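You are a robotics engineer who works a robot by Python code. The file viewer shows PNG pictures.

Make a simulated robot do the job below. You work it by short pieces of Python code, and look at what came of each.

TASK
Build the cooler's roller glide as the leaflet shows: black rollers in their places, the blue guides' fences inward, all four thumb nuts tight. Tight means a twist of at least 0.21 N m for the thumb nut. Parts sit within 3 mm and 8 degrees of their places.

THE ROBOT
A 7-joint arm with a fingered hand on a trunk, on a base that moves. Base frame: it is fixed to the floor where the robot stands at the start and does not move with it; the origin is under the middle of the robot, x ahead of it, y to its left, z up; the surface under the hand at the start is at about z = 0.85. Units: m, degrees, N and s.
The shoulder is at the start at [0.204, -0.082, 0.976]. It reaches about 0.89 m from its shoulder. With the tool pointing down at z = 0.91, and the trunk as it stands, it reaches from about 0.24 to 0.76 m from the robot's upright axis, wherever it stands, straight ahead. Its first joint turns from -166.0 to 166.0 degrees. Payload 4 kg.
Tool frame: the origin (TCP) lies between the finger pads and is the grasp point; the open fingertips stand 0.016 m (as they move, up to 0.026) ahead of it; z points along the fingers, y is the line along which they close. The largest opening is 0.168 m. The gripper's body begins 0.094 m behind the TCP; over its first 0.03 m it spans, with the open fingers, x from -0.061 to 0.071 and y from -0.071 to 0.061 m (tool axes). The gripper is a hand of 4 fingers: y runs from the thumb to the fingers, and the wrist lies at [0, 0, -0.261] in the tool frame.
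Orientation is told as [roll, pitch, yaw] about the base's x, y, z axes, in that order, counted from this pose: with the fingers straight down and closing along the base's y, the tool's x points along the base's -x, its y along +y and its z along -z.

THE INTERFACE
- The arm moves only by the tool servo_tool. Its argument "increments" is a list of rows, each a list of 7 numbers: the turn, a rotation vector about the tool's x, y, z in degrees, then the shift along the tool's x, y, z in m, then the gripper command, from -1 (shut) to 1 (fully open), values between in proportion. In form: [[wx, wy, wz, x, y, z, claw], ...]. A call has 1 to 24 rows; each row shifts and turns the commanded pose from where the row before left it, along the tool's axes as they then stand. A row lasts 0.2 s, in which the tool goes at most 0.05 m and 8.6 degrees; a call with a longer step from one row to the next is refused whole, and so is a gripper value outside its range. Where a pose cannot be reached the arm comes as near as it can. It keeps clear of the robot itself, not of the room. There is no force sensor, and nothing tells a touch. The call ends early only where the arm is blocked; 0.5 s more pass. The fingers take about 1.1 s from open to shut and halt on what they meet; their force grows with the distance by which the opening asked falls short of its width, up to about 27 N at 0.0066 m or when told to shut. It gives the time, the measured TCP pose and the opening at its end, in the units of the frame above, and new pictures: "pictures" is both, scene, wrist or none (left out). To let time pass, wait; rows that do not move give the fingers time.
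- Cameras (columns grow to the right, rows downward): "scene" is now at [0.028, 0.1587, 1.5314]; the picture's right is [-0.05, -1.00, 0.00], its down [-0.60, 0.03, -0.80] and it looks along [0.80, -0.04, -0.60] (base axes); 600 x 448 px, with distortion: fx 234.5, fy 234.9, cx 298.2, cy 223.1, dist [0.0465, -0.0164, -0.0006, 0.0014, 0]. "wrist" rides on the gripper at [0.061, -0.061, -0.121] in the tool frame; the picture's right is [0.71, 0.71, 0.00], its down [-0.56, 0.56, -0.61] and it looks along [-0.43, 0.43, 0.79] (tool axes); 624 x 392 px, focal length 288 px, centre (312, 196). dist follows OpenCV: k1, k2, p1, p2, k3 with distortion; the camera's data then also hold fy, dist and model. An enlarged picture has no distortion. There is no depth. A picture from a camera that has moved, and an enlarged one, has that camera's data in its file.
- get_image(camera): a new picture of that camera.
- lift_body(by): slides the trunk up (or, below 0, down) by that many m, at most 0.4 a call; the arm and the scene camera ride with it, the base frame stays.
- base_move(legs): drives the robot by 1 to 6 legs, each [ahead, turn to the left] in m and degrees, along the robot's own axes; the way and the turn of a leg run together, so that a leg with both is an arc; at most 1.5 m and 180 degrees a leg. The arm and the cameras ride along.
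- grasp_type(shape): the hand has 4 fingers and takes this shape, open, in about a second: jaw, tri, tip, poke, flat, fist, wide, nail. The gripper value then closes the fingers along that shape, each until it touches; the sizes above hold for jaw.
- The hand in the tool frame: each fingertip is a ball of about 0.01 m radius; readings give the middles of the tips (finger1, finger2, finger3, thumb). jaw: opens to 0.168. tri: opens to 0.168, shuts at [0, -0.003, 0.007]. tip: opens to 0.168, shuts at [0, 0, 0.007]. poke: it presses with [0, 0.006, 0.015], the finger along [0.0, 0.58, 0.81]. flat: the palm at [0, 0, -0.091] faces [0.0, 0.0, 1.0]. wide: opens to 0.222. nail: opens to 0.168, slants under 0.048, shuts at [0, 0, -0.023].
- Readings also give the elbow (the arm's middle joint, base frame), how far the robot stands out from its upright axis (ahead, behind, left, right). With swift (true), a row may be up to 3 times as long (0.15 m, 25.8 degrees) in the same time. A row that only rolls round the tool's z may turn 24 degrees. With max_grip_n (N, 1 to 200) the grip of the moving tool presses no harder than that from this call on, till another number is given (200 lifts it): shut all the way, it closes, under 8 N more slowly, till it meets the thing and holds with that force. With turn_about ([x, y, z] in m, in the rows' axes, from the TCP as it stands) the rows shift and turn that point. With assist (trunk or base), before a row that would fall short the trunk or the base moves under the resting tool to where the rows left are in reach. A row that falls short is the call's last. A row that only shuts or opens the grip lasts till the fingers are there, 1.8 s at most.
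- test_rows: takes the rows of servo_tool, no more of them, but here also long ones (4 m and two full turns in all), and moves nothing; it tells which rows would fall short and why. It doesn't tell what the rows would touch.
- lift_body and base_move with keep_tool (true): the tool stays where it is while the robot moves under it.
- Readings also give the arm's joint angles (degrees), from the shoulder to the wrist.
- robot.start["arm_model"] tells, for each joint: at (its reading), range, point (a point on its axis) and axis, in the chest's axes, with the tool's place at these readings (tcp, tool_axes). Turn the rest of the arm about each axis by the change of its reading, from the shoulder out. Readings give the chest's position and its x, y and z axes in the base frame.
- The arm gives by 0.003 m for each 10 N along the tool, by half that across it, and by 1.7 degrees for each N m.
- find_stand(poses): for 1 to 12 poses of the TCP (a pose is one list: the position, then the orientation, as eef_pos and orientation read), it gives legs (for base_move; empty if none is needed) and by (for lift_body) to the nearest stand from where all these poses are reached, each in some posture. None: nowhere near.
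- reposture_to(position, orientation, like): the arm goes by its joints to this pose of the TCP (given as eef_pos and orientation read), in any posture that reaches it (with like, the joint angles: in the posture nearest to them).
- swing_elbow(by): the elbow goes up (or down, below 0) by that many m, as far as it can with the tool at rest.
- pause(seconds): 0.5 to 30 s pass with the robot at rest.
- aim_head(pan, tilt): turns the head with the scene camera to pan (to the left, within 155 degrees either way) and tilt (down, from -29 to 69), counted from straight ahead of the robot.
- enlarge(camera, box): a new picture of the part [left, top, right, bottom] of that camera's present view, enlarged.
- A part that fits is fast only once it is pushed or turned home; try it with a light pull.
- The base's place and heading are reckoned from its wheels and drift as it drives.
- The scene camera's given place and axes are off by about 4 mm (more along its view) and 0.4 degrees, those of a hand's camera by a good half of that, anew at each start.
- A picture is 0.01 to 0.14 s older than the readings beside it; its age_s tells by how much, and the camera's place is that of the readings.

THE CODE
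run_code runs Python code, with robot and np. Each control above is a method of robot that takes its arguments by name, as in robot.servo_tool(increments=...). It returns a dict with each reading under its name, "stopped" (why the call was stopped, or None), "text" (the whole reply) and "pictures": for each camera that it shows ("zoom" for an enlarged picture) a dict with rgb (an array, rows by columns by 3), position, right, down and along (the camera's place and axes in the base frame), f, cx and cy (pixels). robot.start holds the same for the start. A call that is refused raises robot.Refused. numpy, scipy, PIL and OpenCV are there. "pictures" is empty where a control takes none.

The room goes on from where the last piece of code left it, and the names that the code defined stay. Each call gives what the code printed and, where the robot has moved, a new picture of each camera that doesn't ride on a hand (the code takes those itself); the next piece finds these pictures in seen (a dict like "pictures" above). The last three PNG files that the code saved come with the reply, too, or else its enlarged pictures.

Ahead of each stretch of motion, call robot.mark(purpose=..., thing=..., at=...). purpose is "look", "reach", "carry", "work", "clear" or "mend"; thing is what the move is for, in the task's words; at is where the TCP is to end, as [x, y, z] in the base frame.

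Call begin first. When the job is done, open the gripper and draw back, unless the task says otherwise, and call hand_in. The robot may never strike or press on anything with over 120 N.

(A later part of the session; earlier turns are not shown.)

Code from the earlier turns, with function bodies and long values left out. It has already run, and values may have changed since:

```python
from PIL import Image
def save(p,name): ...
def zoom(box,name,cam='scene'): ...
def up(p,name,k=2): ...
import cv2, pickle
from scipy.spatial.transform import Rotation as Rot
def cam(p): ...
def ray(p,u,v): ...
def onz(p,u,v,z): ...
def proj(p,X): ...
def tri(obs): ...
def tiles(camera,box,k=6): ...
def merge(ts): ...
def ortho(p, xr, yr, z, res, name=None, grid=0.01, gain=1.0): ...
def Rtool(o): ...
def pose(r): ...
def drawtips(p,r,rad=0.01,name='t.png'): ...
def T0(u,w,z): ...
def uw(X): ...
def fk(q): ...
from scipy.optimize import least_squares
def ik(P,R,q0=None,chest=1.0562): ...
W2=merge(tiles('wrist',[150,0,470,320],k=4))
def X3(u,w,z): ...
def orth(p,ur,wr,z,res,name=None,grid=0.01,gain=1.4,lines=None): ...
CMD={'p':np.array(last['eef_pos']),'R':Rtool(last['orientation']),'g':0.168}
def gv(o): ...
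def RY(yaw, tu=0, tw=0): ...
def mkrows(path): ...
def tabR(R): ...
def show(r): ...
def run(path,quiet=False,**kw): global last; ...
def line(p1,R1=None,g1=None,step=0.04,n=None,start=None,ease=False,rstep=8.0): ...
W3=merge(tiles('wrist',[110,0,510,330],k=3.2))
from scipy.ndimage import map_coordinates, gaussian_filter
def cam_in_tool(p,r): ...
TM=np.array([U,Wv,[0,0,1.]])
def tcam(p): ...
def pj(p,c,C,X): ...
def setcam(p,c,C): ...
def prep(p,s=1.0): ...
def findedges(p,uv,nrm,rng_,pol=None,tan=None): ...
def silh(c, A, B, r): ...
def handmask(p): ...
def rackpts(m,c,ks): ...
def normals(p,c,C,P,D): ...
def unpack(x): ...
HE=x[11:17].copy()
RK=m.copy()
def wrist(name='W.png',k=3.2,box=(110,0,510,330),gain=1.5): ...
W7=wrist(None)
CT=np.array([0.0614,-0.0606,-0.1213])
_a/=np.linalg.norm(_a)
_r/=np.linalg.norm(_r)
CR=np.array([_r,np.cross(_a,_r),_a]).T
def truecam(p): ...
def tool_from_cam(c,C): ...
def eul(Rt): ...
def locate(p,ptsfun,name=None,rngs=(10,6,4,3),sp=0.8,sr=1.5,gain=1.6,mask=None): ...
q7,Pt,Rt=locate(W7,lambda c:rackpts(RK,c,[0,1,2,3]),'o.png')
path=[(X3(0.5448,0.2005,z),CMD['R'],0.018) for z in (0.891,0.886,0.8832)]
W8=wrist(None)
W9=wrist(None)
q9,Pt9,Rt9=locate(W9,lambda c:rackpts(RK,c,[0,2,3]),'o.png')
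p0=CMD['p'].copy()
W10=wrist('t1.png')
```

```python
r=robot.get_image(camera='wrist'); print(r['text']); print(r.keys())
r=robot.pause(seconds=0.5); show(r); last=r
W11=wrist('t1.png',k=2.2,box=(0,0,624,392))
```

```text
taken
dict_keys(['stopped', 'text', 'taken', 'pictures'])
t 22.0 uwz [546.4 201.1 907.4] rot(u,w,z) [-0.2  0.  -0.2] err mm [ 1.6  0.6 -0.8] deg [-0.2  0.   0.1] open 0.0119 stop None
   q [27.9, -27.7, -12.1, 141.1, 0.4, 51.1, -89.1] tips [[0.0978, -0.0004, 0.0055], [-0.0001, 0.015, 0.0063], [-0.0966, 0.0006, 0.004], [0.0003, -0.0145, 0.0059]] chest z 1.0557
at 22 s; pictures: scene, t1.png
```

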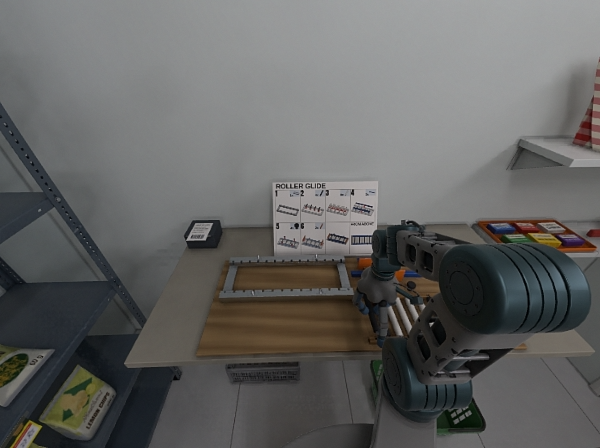

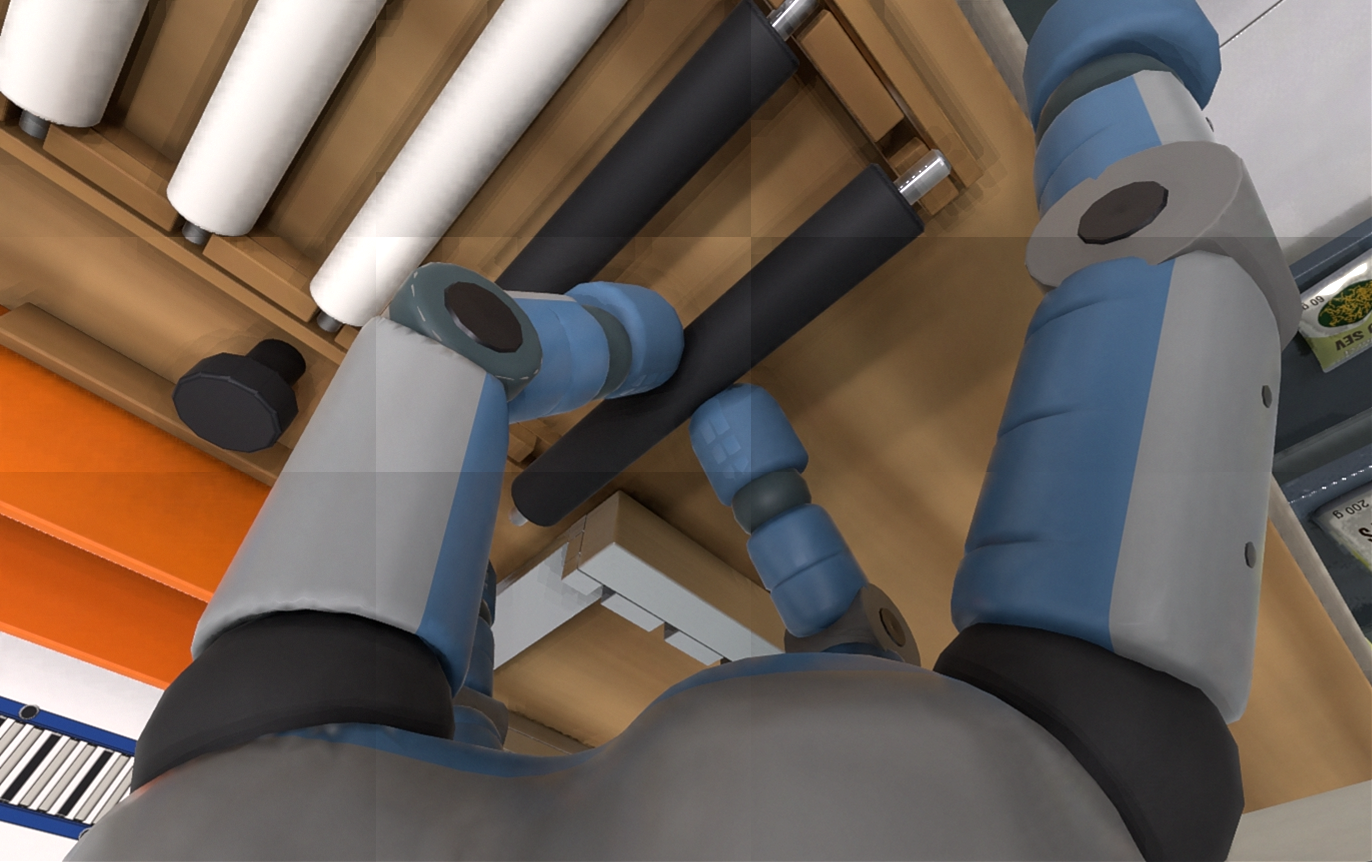

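```python
def curve(pts,rad=0.03):
    # polyline with rounded corners, densely sampled
    pts=[np.asarray(p,float) for p in pts]; out=[pts[0]]
    for i in range(1,len(pts)-1):
        a,b,c=pts[i-1],pts[i],pts[i+1]; la,lc=np.linalg.norm(b-a),np.linalg.norm(c-b)
        if la<1e-6 or lc<1e-6: continue
        ra=min(rad,la*(1 if i==1 else .5)); rc=min(rad,lc*(1 if i==len(pts)-2 else .5))
        A=b+(a-b)*ra/la; Cc=b+(c-b)*rc/lc
        for s in np.linspace(0,1,25): out.append((1-s)**2*A+2*s*(1-s)*b+s*s*Cc)
    out.append(pts[-1]); return np.array(out)
def flow(pts,R1=None,g1=None,rad=0.03,v0=0.012,v1=0.008,vmax=0.046,acc=0.011,turn=(0.1,0.85),grip=(0.1,0.8),start=None,rstep=8.2):
    p0,R0,g0=start if start else (CMD['p'],CMD['R'],CMD['g'])
    R1=R0 if R1 is None else R1; g1=g0 if g1 is None else g1
    c=curve([p0]+list(pts),rad); s=np.r_[0,np.cumsum(np.linalg.norm(np.diff(c,axis=0),axis=1))]; L=s[-1]
    ss=np.linspace(0,L,400); v=np.minimum(vmax,np.minimum(np.sqrt((v0*.6)**2+2*acc*ss),np.sqrt((v1*.4)**2+2*acc*.7*(L-ss))))
    t=np.r_[0,np.cumsum(np.diff(ss)/(0.5*(v[1:]+v[:-1])))]
    rv=Rot.from_matrix(R1@R0.T).as_rotvec() if not isinstance(R1,tuple) else None
    n=max(int(np.ceil(t[-1])),int(np.ceil(np.degrees(np.linalg.norm(rv))/rstep/(turn[1]-turn[0]))),1)
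    out=[]
    for i in range(1,n+1):
        si=np.interp(i/n*t[-1],t,ss); p=np.array([np.interp(si,s,c[:,k]) for k in range(3)])
        a=np.clip((i/n-turn[0])/(turn[1]-turn[0]),0,1); b=np.clip((i/n-grip[0])/(grip[1]-grip[0]),0,1)
        out.append((p,Rot.from_rotvec(rv*a).as_matrix()@R0,g0+(g1-g0)*b))
    return out
def pp(path): print(len(path),'rows'); print(np.round(np.array([uw(p[0]) for p in path])*1000).T)
tgt=X3(0.7055,0.312,0.906); c0=CMD['p'].copy(); c0[2]=0.94; c1=tgt.copy(); c1[2]=0.94
path=flow([c0,c1,tgt],RY(-0.1)); pp(path)
print(robot.test_rows(increments=mkrows(path))['text'])
r=run(path)
W12=wrist('t1.png')
```

```text
10 rows
[[546. 555. 579. 612. 644. 671. 692. 703. 705. 706.]
 [201. 208. 224. 247. 269. 288. 303. 311. 312. 312.]
 [920. 936. 940. 940. 940. 940. 938. 925. 912. 906.]]
every row is in reach
fingertips at the last pose, as now bent (base frame): [[0.65, 0.213, 0.9], [0.749, 0.213, 0.898], [0.842, 0.182, 0.9], [0.744, 0.183, 0.899]]
t 24.3 uwz [707.5 311.7 904.6] rot(u,w,z) [-0.2  0.1 -0.2] err mm [ 2.  -0.3 -1.4] deg [-0.2  0.1 -0.1] open 0.0119 stop None
   q [12.5, -22.4, 19.2, 104.0, 0.4, 57.0, -79.1] tips [[0.0978, -0.0004, 0.0055], [-0.0001, 0.015, 0.0063], [-0.0966, 0.0006, 0.004], [0.0003, -0.0145, 0.0059]] chest z 1.0557
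at 24 s; pictures: scene, t1.png
```

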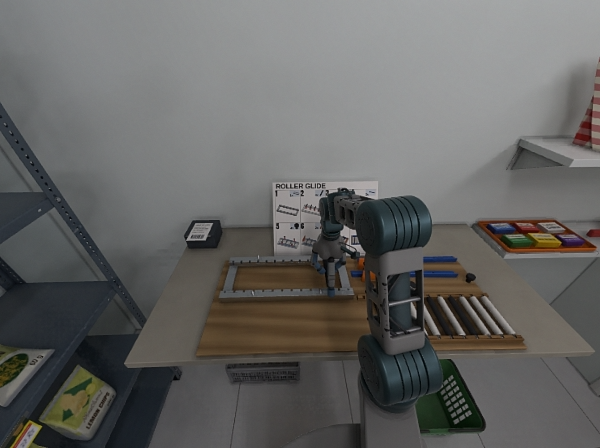

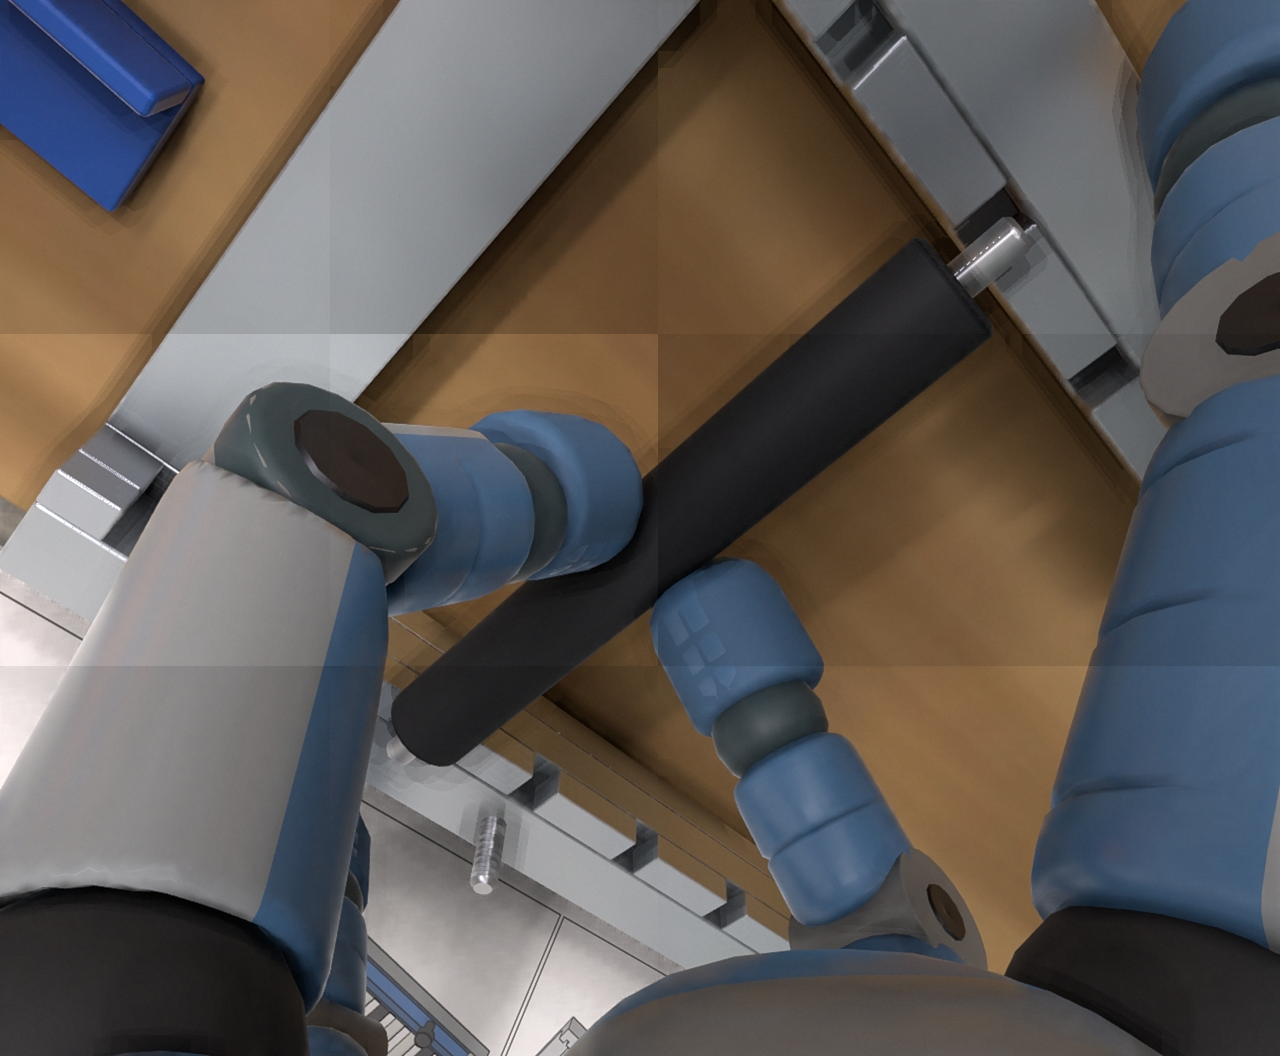

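```python
R12=last
q=setcam(W12,*truecam(W12))
orth(q,(0.605,0.805),(0.225,0.425),0.885,0.0002,'o.png',gain=1.4)
p=zoom([385,45,465,115],'t2.png','wrist')
p=zoom([215,210,315,285],'t3.png','wrist')
```

```text
at 24 s; pictures: o.png, t2.png, t3.png
```

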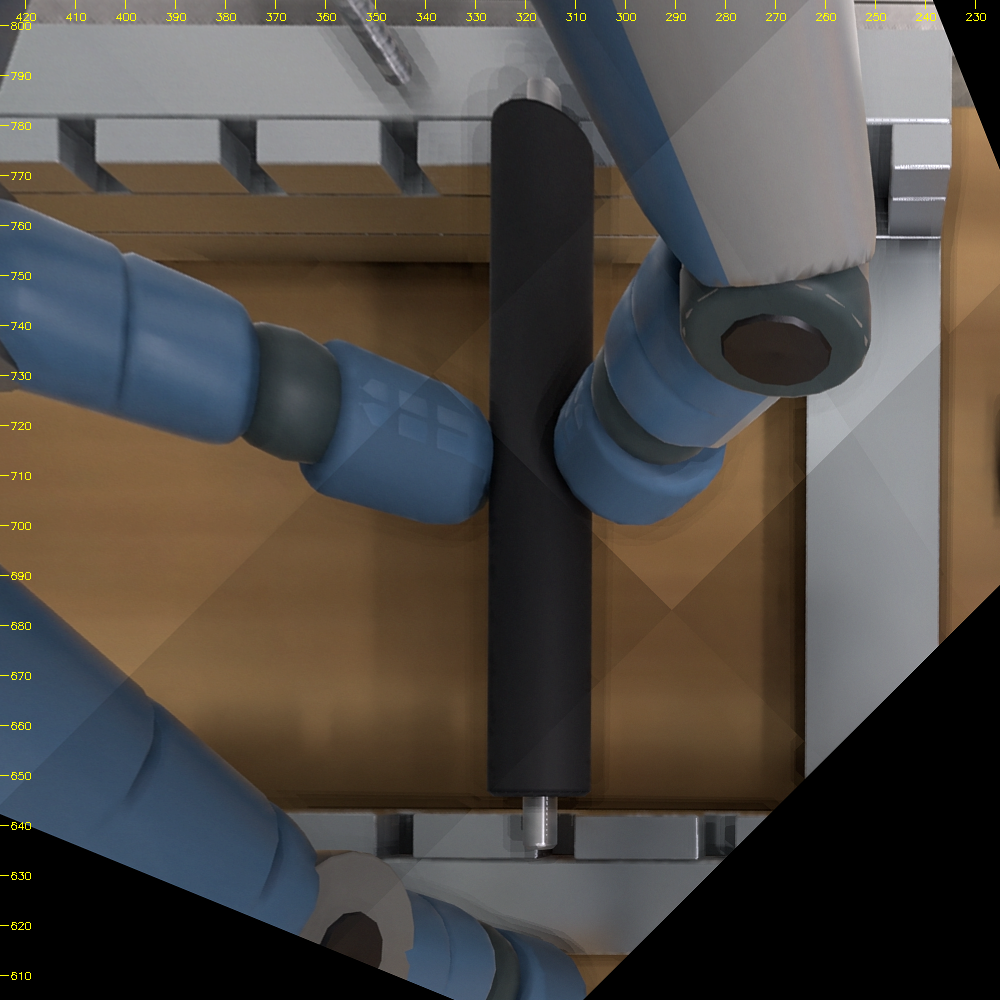

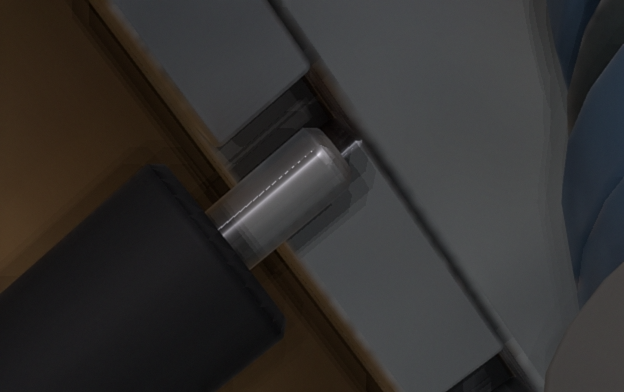

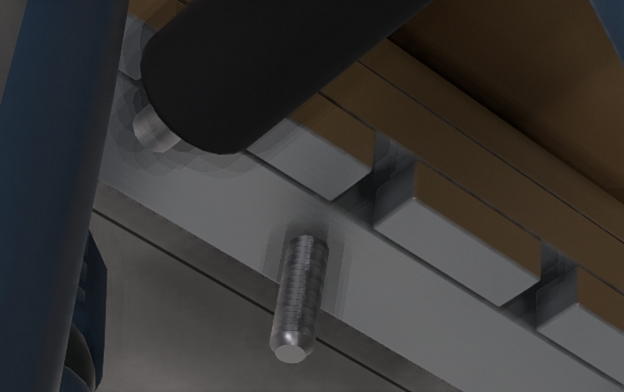

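```python
FR=np.array([0.7073,0.4575,np.radians(-0.3),0.885]); FD=np.array([0.065,0.0928,0.0037,0.2225,0.032])
def FT(a,b,z=0,fr=None):
    fr=FR if fr is None else fr
    return np.array([fr[0],fr[1],fr[3]])+Rot.from_rotvec([0,0,fr[2]]).apply(np.array([a,b,z],float))
def slotb(k): return (6.5-k)*0.032     # slot 1 is leftmost
def framepts(c,fr=None,fd=None,inner=True):
    fr=FR if fr is None else fr; a1,a3,hs,hl,pt=FD if fd is None else fd; S=[]
    for sg in (1,-1):
        for k in range(1,13):
            b=(6.5-k)*pt
            for e in (1,-1): S.append(((sg*(a1+.002),b+e*hs),(sg*(a1+.007),b+e*hs),3))
        for k in range(0,13):
            b=(6-k)*pt
            if inner: S.append(((sg*a1,b-.009),(sg*a1,b+.009),3))
            S.append(((sg*a3,b-.011),(sg*a3,b+.011),3))
        for e in (1,-1): S.append(((sg*(a1+.011),e*hl),(sg*(a3-.003),e*hl),3))
    P=[];D=[]
    for A,B,n in S:
        A=np.r_[A,0];B=np.r_[B,0]
        for s in np.linspace(0,1,n): P.append(A+(B-A)*s); D.append((B-A)/np.linalg.norm(B-A))
    Rz=Rot.from_rotvec([0,0,fr[2]]).as_matrix()
    return np.array(P)@Rz.T+[fr[0],fr[1],fr[3]],np.array(D)@Rz.T
def polymask(p,polys):
    # polys in the pixels of the standard mosaic (f 920, cx 646.4, cy 627.2)
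    def mk(uv):
        q=(uv-[p['cx'],p['cy']])*W12['f']/p['f']+[W12['cx'],W12['cy']]
        ok=np.ones(len(uv),bool)
        for po in polys: ok&=np.array([cv2.pointPolygonTest(np.array(po,np.float32),(float(a),float(b)),False)<0 for a,b in q])
        return ok
    return mk
HANDP=[[(-900,1500),(-900,1000),(-20,760),(180,450),(250,370),(520,400),(655,450),(655,560),(400,625),(392,800),(350,1000),(600,940),(780,930),(640,620),(720,545),(780,560),(990,930),(1020,900),(1060,650),(1130,380),(1125,60),(1180,-50),(2000,-50),(2000,1500)]]
ROLLP=[[(385,690),(915,225),(1015,195),(1060,260),(1000,345),(450,780),(370,780)]]
print(W12['f'],W12['cx'],W12['cy'])
vs=[W2,W10,W12,W3]; masks=[None,polymask(W10,HANDP+ROLLP),polymask(W12,HANDP+ROLLP),None]
def unp(x):
    fr=FR+x[:4]*1e-3; fd=FD+np.r_[x[4:8],0]*1e-3; cs=[]
    for i,p in enumerate(vs):
        c,C=truecam(p); e=x[8+6*i:14+6*i]; cs.append((c+e[:3]*1e-3,Rot.from_rotvec(e[3:]*1e-3).as_matrix()@C))
    return fr,fd,cs
x=np.zeros(8+6*len(vs))
for rng_ in (14,9,5,3,3):
    fr,fd,cs=unp(x); obs=[]
    for p,(c,C),mk in zip(vs,cs,masks):
        P,D=framepts(c,fr,fd); uv,n=normals(p,c,C,P,D); e,ok,b=findedges(p,uv,n,rng_)
        if mk: ok&=mk(uv)
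        obs.append((e,n,ok))
    sg=max(.7,rng_/4)
    def f(x):
        fr,fd,cs=unp(x); out=[]; P,D=framepts(None,fr,fd)
        for p,(c,C),(e,n,ok) in zip(vs,cs,obs):
            d=((pj(p,c,C,P)-e)*n).sum(1)[ok]/sg; out.append(np.sign(d)*np.sqrt(np.log1p(d*d))*0.7)
        out.append(x[:8]/4); out.append((x[8:].reshape(-1,6)/np.array([.7]*3+[1.5]*3)).ravel()); return np.concatenate(out)
    s=least_squares(f,x,max_nfev=15); x=s.x
fr,fd,cs=unp(x); print(fr*1000,np.degrees(fr[2]),fd*1000,np.sqrt(np.diag(np.linalg.inv(s.jac.T@s.jac)))[:8]); print(x[8:].reshape(-1,6))
FR,FD=fr,fd
q12,Pt,Rt=locate(W12,framepts,'o.png',mask=masks[2])
q2,_,_=locate(W2,framepts,'o2.png')
```

```text
920.1 646.4 627.2
[707.5541 456.1899  -5.1662 886.4164] -0.2960042914025268 [ 64.411   92.3731   3.6156 222.3334  32.    ] [0.515  0.4147 1.1435 0.5072 0.093  0.1347 0.0381 0.1453]
[[ 0.6748  0.6183 -0.6213  0.6212  0.1768  0.5087]
 [-0.17   -0.001  -0.702  -0.5911  0.7674  0.0787]
 [-0.9112 -1.1168  1.0965 -0.8342 -1.0523 -0.7472]
 [ 0.3985  0.5396  0.1834  0.4868 -0.2705  0.3257]]
locate: corr [-0.91 -1.13  1.11 -0.82 -1.02 -0.71] sd [0.19 0.19 0.22] inl 49 / 55  TCP [708.   311.97 904.84] rot [-0.2   0.05 -0.25]  -cmd [ 2.5  -0.03 -1.16]
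locate: corr [ 0.69  0.63 -0.66  0.65  0.18  0.52] sd [0.35 0.29 0.41] inl 178 / 188  TCP [ 611.32  113.03 1094.91] rot [ 0.01 -0.05  1.17]  -cmd [ -94.18 -198.97  188.91]
at 24 s; pictures: o.png, o2.png
```

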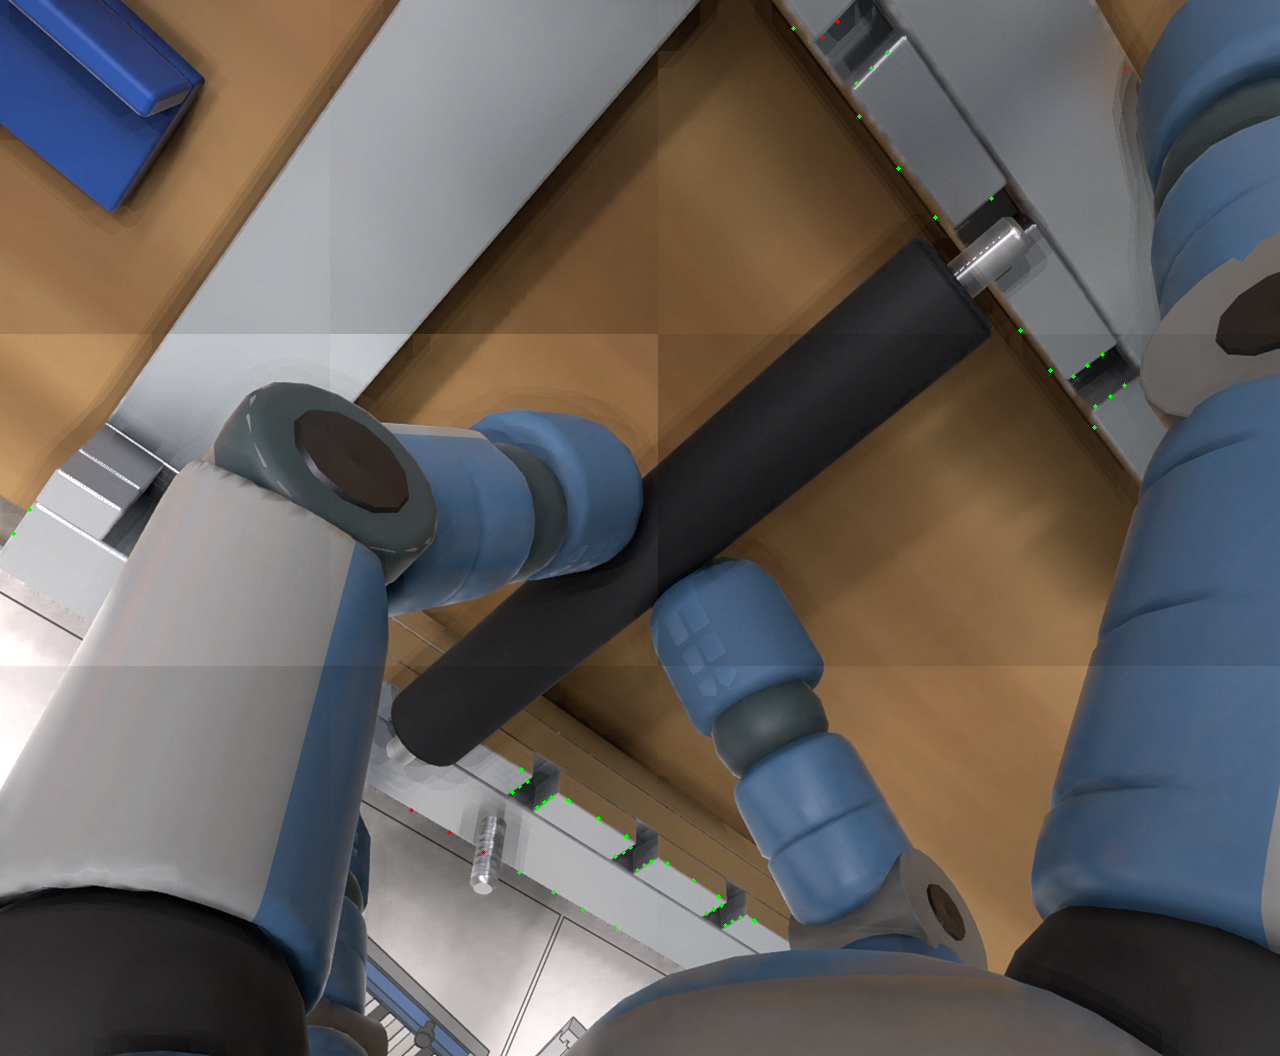

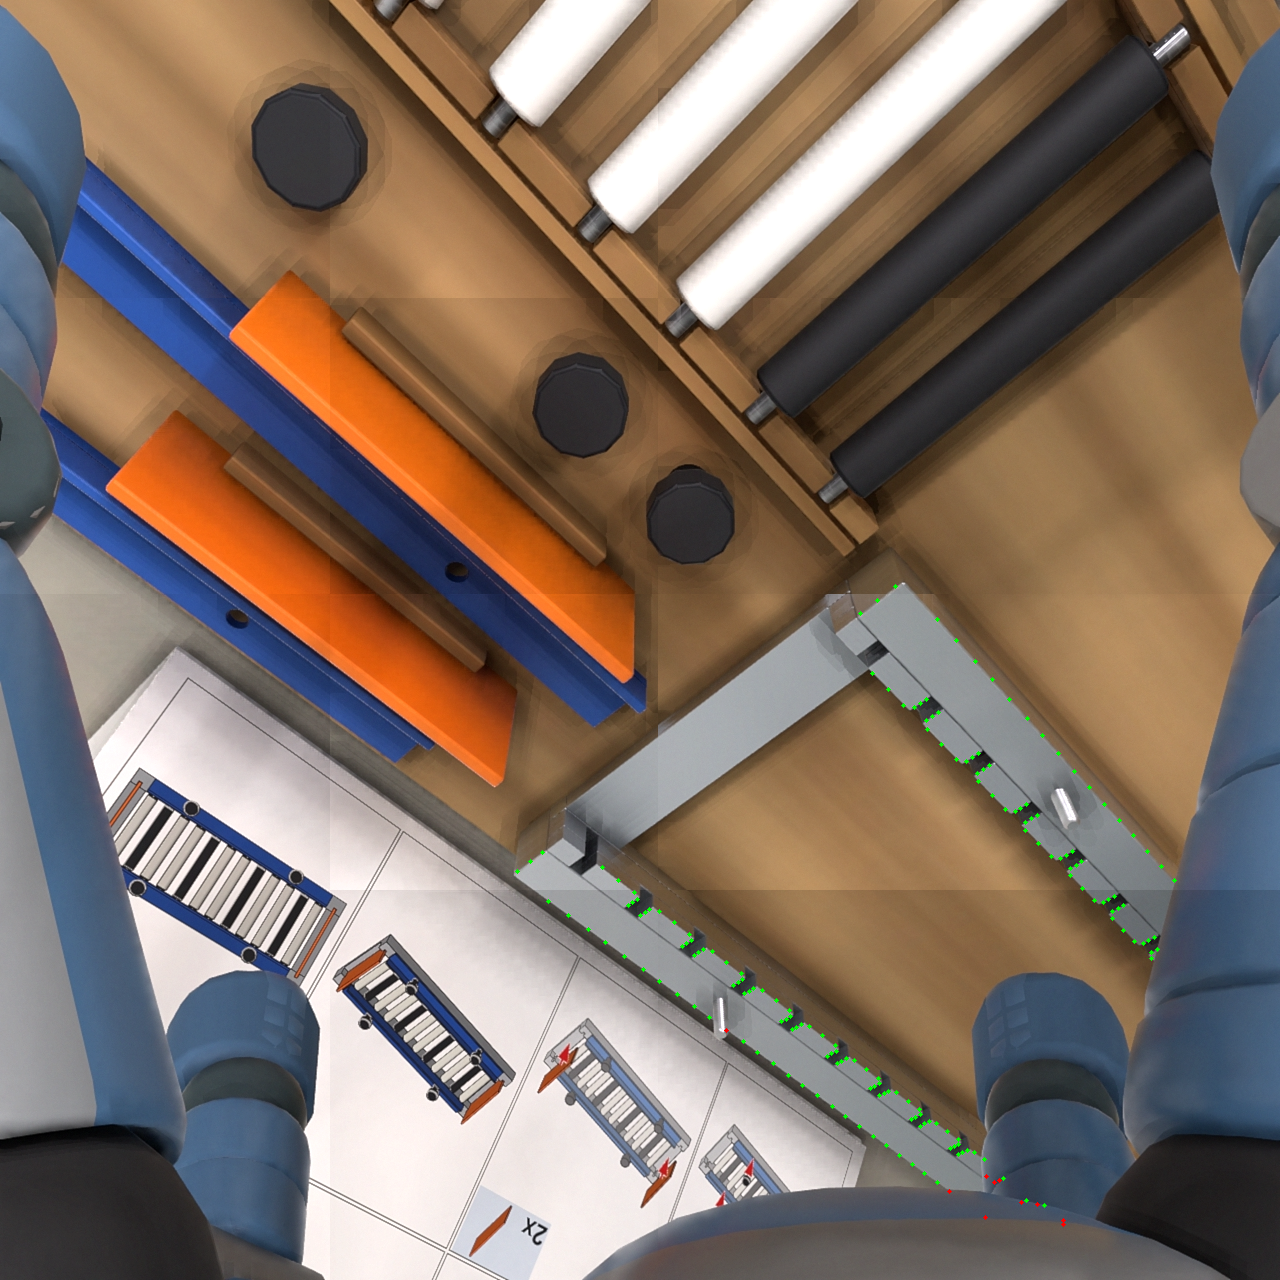

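```python
def findedges(p,uv,nrm,rng_,pol=None):
    # pol: 0 any step, 1 step in blue against red, 2 dark line
    g=prep(p); H,Wd=g.shape[:2]
    s=np.arange(-rng_-1,rng_+1.01,0.5); t=np.stack([-nrm[:,1],nrm[:,0]],-1)
    def pr(sh):
        prof=0
        for o in (-3,-1.5,0,1.5,3):
            Q=uv[:,None,:]+nrm[:,None,:]*(s[None,:,None]+sh)+t[:,None,:]*o
            prof=prof+np.stack([map_coordinates(g[...,k],[Q[...,1],Q[...,0]],order=1,mode='nearest') for k in range(3)],-1)/5
        return prof
    prof=pr(0); d=prof[:,2:]-prof[:,:-2]; m=np.linalg.norm(d,axis=-1)/1.732
    if pol is not None:
        m=np.where(pol[:,None]==1,np.abs(d[...,2]-d[...,0]),m)
        if (pol==2).any():
            k=3.5*p['f']/920; L=prof.mean(-1); rid=(np.minimum(pr(k).mean(-1),pr(-k).mean(-1))*.5+(pr(k).mean(-1)+pr(-k).mean(-1))*.25-L)[:,1:-1]
            m=np.where(pol[:,None]==2,np.maximum(rid,0)*.5,m)
    i=np.clip(m[:,1:-1].argmax(1)+1,1,m.shape[1]-2); k=np.arange(len(uv))
    a,b,c=m[k,i-1],m[k,i],m[k,i+1]; den=a-2*b+c
    off=s[1:-1][i]+0.5*np.where(den<-1e-9,0.5*(a-c)/np.minimum(den,-1e-9),0).clip(-1,1)
    ok=(b>0.02)&(b>=a)&(b>=c)&(uv[:,0]>rng_+4)&(uv[:,0]<Wd-rng_-4)&(uv[:,1]>rng_+4)&(uv[:,1]<H-rng_-4)
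    return uv+nrm*off[:,None],ok,b
def framepts(c,fr=None,fd=None):
    fr=FR if fr is None else fr; a1,a3,hs,hl,pt,a2=FD if fd is None else fd; S=[]
    for sg in (1,-1):
        for k in range(1,13):
            b=(6.5-k)*pt
            for e in (1,-1): S.append(((sg*(a1+.002),b+e*hs),(sg*(a1+.007),b+e*hs),3,0))
        for k in range(0,13):
            b=(6-k)*pt
            S.append(((sg*a1,b-.009),(sg*a1,b+.009),3,1))
            S.append(((sg*a2,b-.009),(sg*a2,b+.009),4,2))
            S.append(((sg*a3,b-.011),(sg*a3,b+.011),3,0))
        for e in (1,-1): S.append(((sg*(a1+.011),e*hl),(sg*(a3-.003),e*hl),3,0))
    P=[];D=[];K=[]
    for A,B,n,k in S:
        A=np.r_[A,0];B=np.r_[B,0]
        for s in np.linspace(0,1,n): P.append(A+(B-A)*s); D.append((B-A)/np.linalg.norm(B-A)); K.append(k)
    Rz=Rot.from_rotvec([0,0,fr[2]]).as_matrix()
    return np.array(P)@Rz.T+[fr[0],fr[1],fr[3]],np.array(D)@Rz.T,np.array(K)
FD=np.r_[FD[:5],0.0737]; FD[0]=0.0648
def unp(x):
    fr=FR+x[:4]*1e-3; fd=FD+np.r_[x[4:8],0,x[8]]*1e-3; cs=[]
    for i,p in enumerate(vs):
        c,C=truecam(p); e=x[9+6*i:15+6*i]; cs.append((c+e[:3]*1e-3,Rot.from_rotvec(e[3:]*1e-3).as_matrix()@C))
    return fr,fd,cs
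x=np.r_[np.zeros(9),x[8:]]
for rng_ in (6,4,3,3):
    fr,fd,cs=unp(x); obs=[]
    for p,(c,C),mk in zip(vs,cs,masks):
        P,D,K=framepts(c,fr,fd); uv,n=normals(p,c,C,P,D); e,ok,b=findedges(p,uv,n,rng_,K)
        if mk: ok&=mk(uv)
        obs.append((e,n,ok))
    sg=max(.7,rng_/4)
    def f(x):
        fr,fd,cs=unp(x); out=[]; P,D,K=framepts(None,fr,fd)
        for p,(c,C),(e,n,ok) in zip(vs,cs,obs):
            d=((pj(p,c,C,P)-e)*n).sum(1)[ok]/sg; out.append(np.sign(d)*np.sqrt(np.log1p(d*d))*0.7)
        out.append(x[:9]/4); out.append((x[9:].reshape(-1,6)/np.array([.7]*3+[1.5]*3)).ravel()); return np.concatenate(out)
    s=least_squares(f,x,max_nfev=15); x=s.x
fr,fd,cs=unp(x); print(fr*1000,np.degrees(fr[2]),fd*1000); print(x[9:].reshape(-1,6))
FR,FD=fr,fd
HM=polymask(W12,HANDP+ROLLP); HM0=polymask(W12,HANDP)
q12,Pt,Rt=locate(W12,framepts,'o.png',mask=HM)
def rollerpts(c,O,d,Lb=0.063,Lp=0.0728):
    # body and pin outlines; O centre, d unit axis pointing away from the robot
    P=[];D=[];T=[]
    for A,B in silh(c,O-d*.058,O+d*.056,.009):
        for s in np.linspace(0,1,22): P.append(A+(B-A)*s); D.append(d); T.append(0)
    for A,B in silh(c,O-d*.0705,O-d*.066,.003):
        for s in np.linspace(0,1,3): P.append(A+(B-A)*s); D.append(d); T.append(1)
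    v=c-O; v-=d*(v@d); e1=v/np.linalg.norm(v); e2=np.cross(d,e1)
    for a in np.radians([-65,-55,-45,-35,35,45,55,65]):
        r_=.0083; P.append(O-d*Lb+r_*(np.cos(a)*e1+np.sin(a)*e2)); D.append(-np.sin(a)*e1+np.cos(a)*e2); T.append(2)
    for a in np.radians([-60,-45,-30,30,45,60]):
        r_=.009; P.append(O+d*(Lb-.0006)+r_*(np.cos(a)*e1+np.sin(a)*e2)); D.append(-np.sin(a)*e1+np.cos(a)*e2); T.append(3)
    for a in np.radians([-35,-18,0,18,35]):
        r_=.0022; P.append(O-d*Lp+r_*(np.cos(a)*e1+np.sin(a)*e2)); D.append(-np.sin(a)*e1+np.cos(a)*e2); T.append(4)
    return np.array(P),np.array(D),np.array(T)
def fitroller(p,c,C,O0,d0,mask=None,name=None,rngs=(10,6,4,3),sp=(1.5,1.0,0.7),gain=1.8,skip=()):
    x=np.zeros(5)
    def od(x):
        d=d0+np.array([0,x[3],x[4]])/63; return O0+x[:3]*1e-3,d/np.linalg.norm(d)
    for rng_ in rngs:
        P,D,T=rollerpts(c,*od(x)); uv,n=normals(p,c,C,P,D); e,ok,b=findedges(p,uv,n,rng_)
        if mask: ok&=mask(uv)
        for k in skip: ok&=T!=k
        sg=max(.7,rng_/4)
        def f(x):
            d=((pj(p,c,C,rollerpts(c,*od(x))[0])-e)*n).sum(1)[ok]/sg
            return np.r_[np.sign(d)*np.sqrt(np.log1p(d*d))*0.7,x[:3]/np.array(sp),x[3:]/1.0]
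        s=least_squares(f,x,max_nfev=30); x=s.x
    O,d=od(x); q=pj(p,c,C,rollerpts(c,O,d)[0]); res=((q-e)*n).sum(1)
    print('roller: shift',np.round(x,2),'sd',np.round(np.sqrt(np.diag(np.linalg.inv(s.jac.T@s.jac))),2),'res by type',[(k,int((ok&(T==k)).sum()),round(float(np.median(res[ok&(T==k)])),1)) for k in range(5) if (ok&(T==k)).any()])
    if name:
        im=np.clip(p['rgb']*gain,0,255).astype(np.uint8).copy()
        for a,r_,o_ in zip(q,res,ok):
            if o_: cv2.circle(im,tuple(np.round(a).astype(int)),2,(0,255,0) if abs(r_)<1.2 else (255,0,0),-1)
        Image.fromarray(im).save(name)
    return O,d
c,C=tcam(q12)
O,d=fitroller(W12,c,C,Pt+np.array([-.0002,.0003,-.0112]),np.array([1,-.005,0]),HM0,'o2.png')
def inframe(X): return Rot.from_rotvec([0,0,-FR[2]]).apply(X-[FR[0],FR[1],FR[3]])
print('O-TCP',(O-Pt)*1000,'in frame',inframe(O)*1000,'slot',slotb(11)*1000,'ends',inframe(O-d*.07)*1000,inframe(O+d*.07)*1000)
c9,C9=tcam(q9); O9,d9=fitroller(W9,c9,C9,np.array([.5463,.2005,.8707]),np.array([1,-.005,0]),HM0); print(O9*1000,d9,(O9-Pt9)*1000)
```

```text
[707.5174 456.0477  -5.2795 886.5757] -0.3024953717686939 [ 64.4731  92.4412   3.6116 222.1384  32.      73.6939]
[[ 0.2822  0.5275 -0.1624  0.086  -0.2477  0.2683]
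 [-0.3328  0.0712 -0.7343 -0.5878  0.8126  0.1682]
 [-0.2125 -1.0909  0.9381 -0.8033 -0.7101 -0.1045]
 [ 0.2643  0.4965 -0.0463  0.4356 -0.1106  0.2664]]
locate: corr [-0.2  -1.1   0.95 -0.78 -0.63 -0.07] sd [0.19 0.17 0.2 ] inl 69 / 72  TCP [708.63 312.04 904.65] rot [-0.19  0.08 -0.21]  -cmd [ 3.13  0.04 -1.35]
roller: shift [ 0.21  0.37 -1.48  0.27 -0.64] sd [0.05 0.14 0.28 0.15 0.32] res by type [(0, 34, -0.0), (1, 5, 0.1), (2, 8, -0.8), (3, 3, 0.0), (4, 4, 0.4)]
O-TCP [  0.0138   0.665  -12.677 ] in frame [   1.8806 -143.3311    5.4011] slot -144.00000000000003 ends [ -68.1151 -143.6465    6.112 ] [  71.8762 -143.0157    4.6902]
roller: shift [ 0.34  0.55 -1.02  0.21 -0.66] sd [0.06 0.15 0.32 0.18 0.35] res by type [(0, 34, -0.1), (1, 4, 0.3), (2, 8, -0.1), (3, 3, 0.2), (4, 2, -0.2)]
[546.6409 201.0515 869.6776] [ 0.9999 -0.0016 -0.0105] [  0.1404   0.7707 -12.2678]
at 24 s; pictures: o.png, o2.png
```

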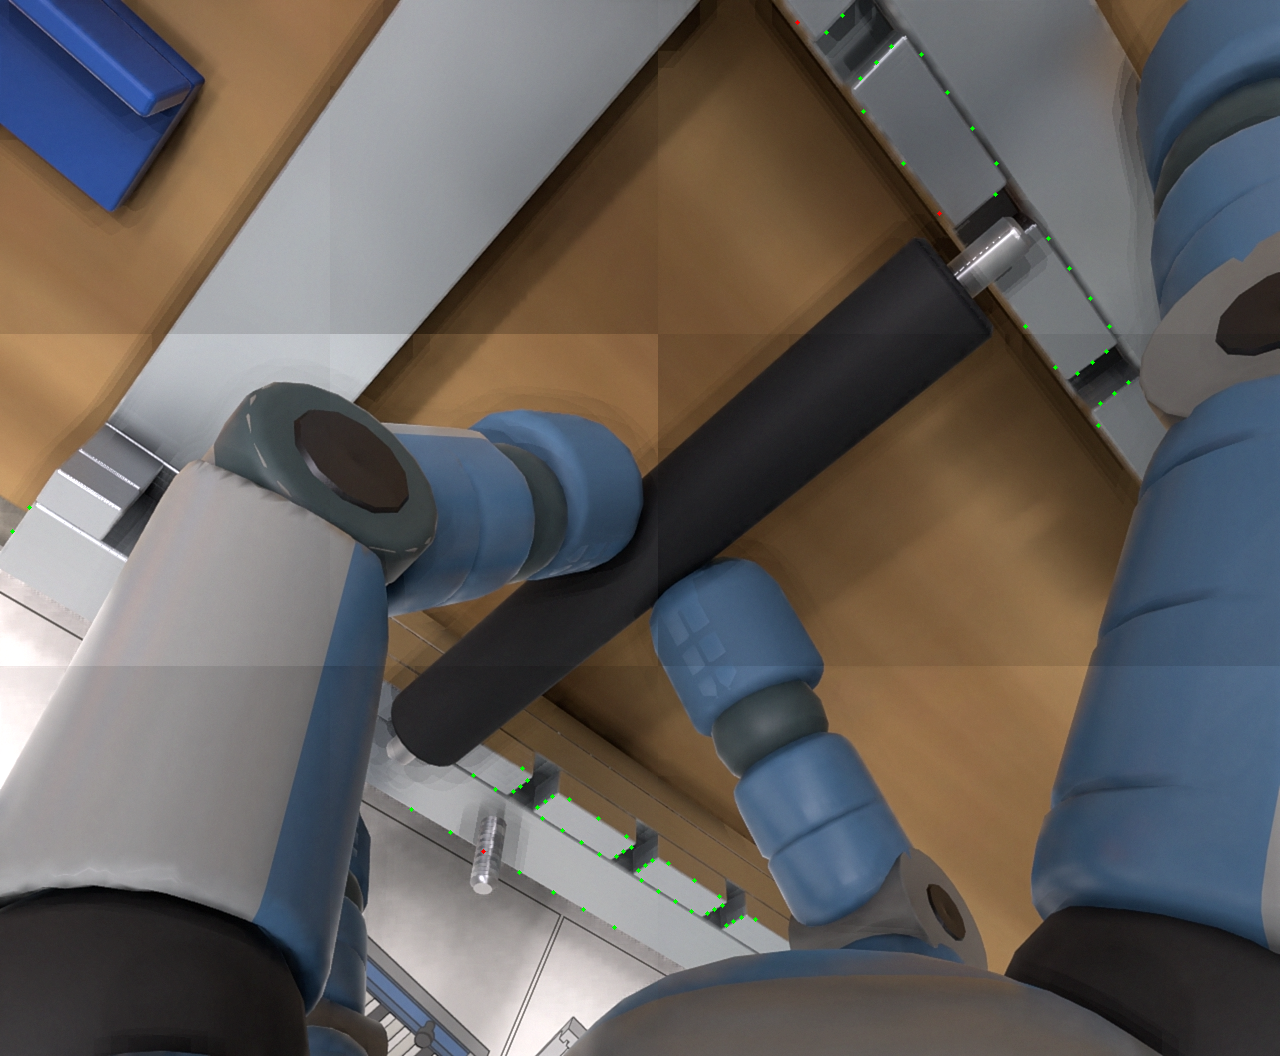

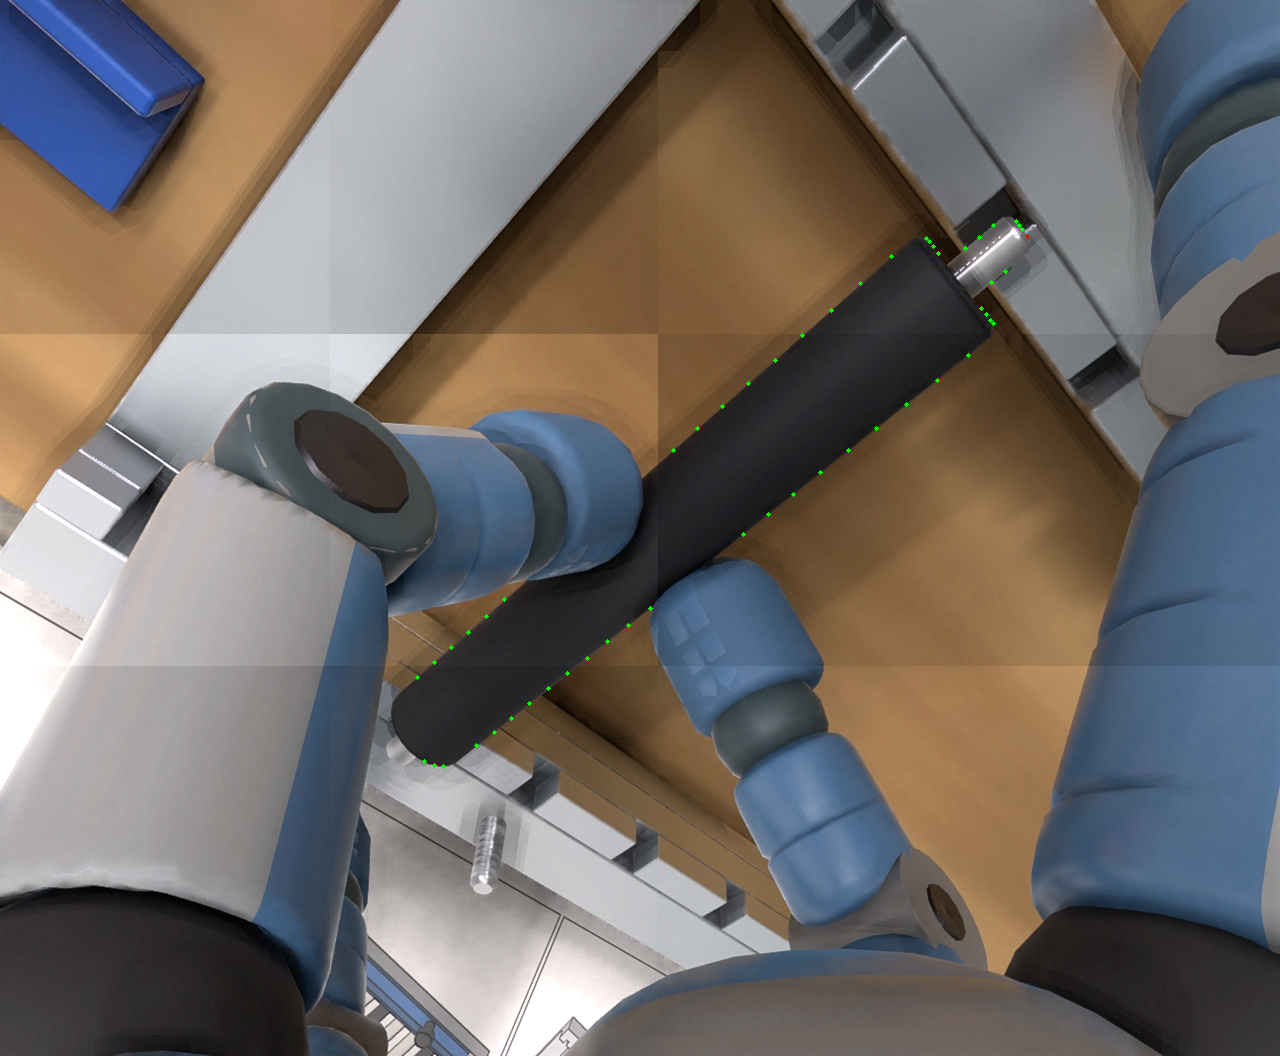

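```python
p1=CMD['p']+X3(-0.0018,-0.0001,-0.002)
r=run([(p1,CMD['R'],0.0102),(p1,CMD['R'],0.0102)])
def rollerpts_fix(): pass
def fitroller(p,c,C,O0,d0,mask=None,name=None,rngs=(10,6,4,3),sp=(1.5,1.0,0.7,1.0,1.0),gain=1.8,skip=(),Lb=0.0626,Lp=0.0725):
    x=np.zeros(5); sp=np.array(sp)
    def od(x):
        d=d0+np.array([0,x[3],x[4]])/63; return O0+x[:3]*1e-3,d/np.linalg.norm(d)
    for rng_ in rngs:
        P,D,T=rollerpts(c,*od(x),Lb,Lp); uv,n=normals(p,c,C,P,D); e,ok,b=findedges(p,uv,n,rng_)
        if mask: ok&=mask(uv)
        for k in skip: ok&=T!=k
        sg=max(.7,rng_/4)
        def f(x):
            d=((pj(p,c,C,rollerpts(c,*od(x),Lb,Lp)[0])-e)*n).sum(1)[ok]/sg
            return np.r_[np.sign(d)*np.sqrt(np.log1p(d*d))*0.7,x/sp]
        s=least_squares(f,x,max_nfev=30); x=s.x
    O,d=od(x); q=pj(p,c,C,rollerpts(c,O,d,Lb,Lp)[0]); res=((q-e)*n).sum(1)
    print('roller: shift',np.round(x,2),'res by type',[(k,int((ok&(T==k)).sum()),round(float(np.median(res[ok&(T==k)])),1)) for k in range(5) if (ok&(T==k)).any()])
    if name:
        im=np.clip(p['rgb']*gain,0,255).astype(np.uint8).copy()
        for a,r_,o_ in zip(q,res,ok):
            if o_: cv2.circle(im,tuple(np.round(a).astype(int)),2,(0,255,0) if abs(r_)<1.2 else (255,0,0),-1)
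        Image.fromarray(im).save(name)
    return O,d
O9,d9=fitroller(W9,c9,C9,np.array([.5463,.2005,.8707]),np.array([1,-.005,0]),HM0,sp=(1.5,1,.02,1,.02)); print(O9*1000,d9,(O9-Pt9)*1000)
HOLD=(Rt9.T@(O9-Pt9),Rt9.T@d9)
def check(k,name='o.png',free=False):
    p=wrist(None); q,Pt,Rt=locate(p,framepts,None,mask=HM); c,C=tcam(q)
    O,d=fitroller(p,c,C,Pt+Rt@HOLD[0],Rt@HOLD[1],HM0,name,sp=(1.5,1,.7,1,1) if free else (1.5,1,.08,1,.08))
    e=inframe(O)-[0,slotb(k),0]; n_,f_=inframe(O-d*.07)-[0,slotb(k),0],inframe(O+d*.07)-[0,slotb(k),0]
    print('roller vs slot (a,b,z)',np.round(e*1000,2),'near b,z',np.round(n_[1:]*1000,2),'far b,z',np.round(f_[1:]*1000,2))
    return q,Pt,e,np.degrees((f_[1]-n_[1])/.14)
q13,Pt,e,yw=check(11)
```

```text
t 24.8 uwz [705.4 312.4 902.7] rot(u,w,z) [-0.2  0.  -0.2] err mm [ 1.7  0.5 -1.3] deg [-0.2  0.  -0.1] open 0.0119 stop None
   q [12.5, -22.5, 19.0, 104.8, 0.4, 56.4, -78.9] tips [[0.0978, -0.0004, 0.0055], [-0.0001, 0.015, 0.0063], [-0.0966, 0.0006, 0.004], [0.0003, -0.0145, 0.0059]] chest z 1.0557
roller: shift [-0.    0.14 -0.   -0.04 -0.  ] res by type [(0, 33, 0.0), (1, 3, 0.2), (2, 8, -0.2), (3, 3, 3.1), (4, 4, 0.5)]
[546.2965 200.6374 870.6986] [ 1.     -0.0056 -0.    ] [ -0.204    0.3566 -11.2468]
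locate: corr [ 0.77 -0.36 -0.3  -0.6  -1.11  0.58] sd [0.19 0.17 0.2 ] inl 64 / 67  TCP [706.67 312.46 902.59] rot [-0.21 -0.   -0.21]  -cmd [ 2.97  0.56 -1.41]
roller: shift [-0.9  -0.49 -0.04 -0.15 -0.02] res by type [(0, 33, -0.1), (1, 6, -0.1), (2, 8, -0.4), (3, 3, 0.6), (4, 5, 0.4)]
roller vs slot (a,b,z) [-1.2   0.27  4.73] near b,z [0.4  4.84] far b,z [0.15 4.62]
at 25 s; pictures: scene, o.png
```

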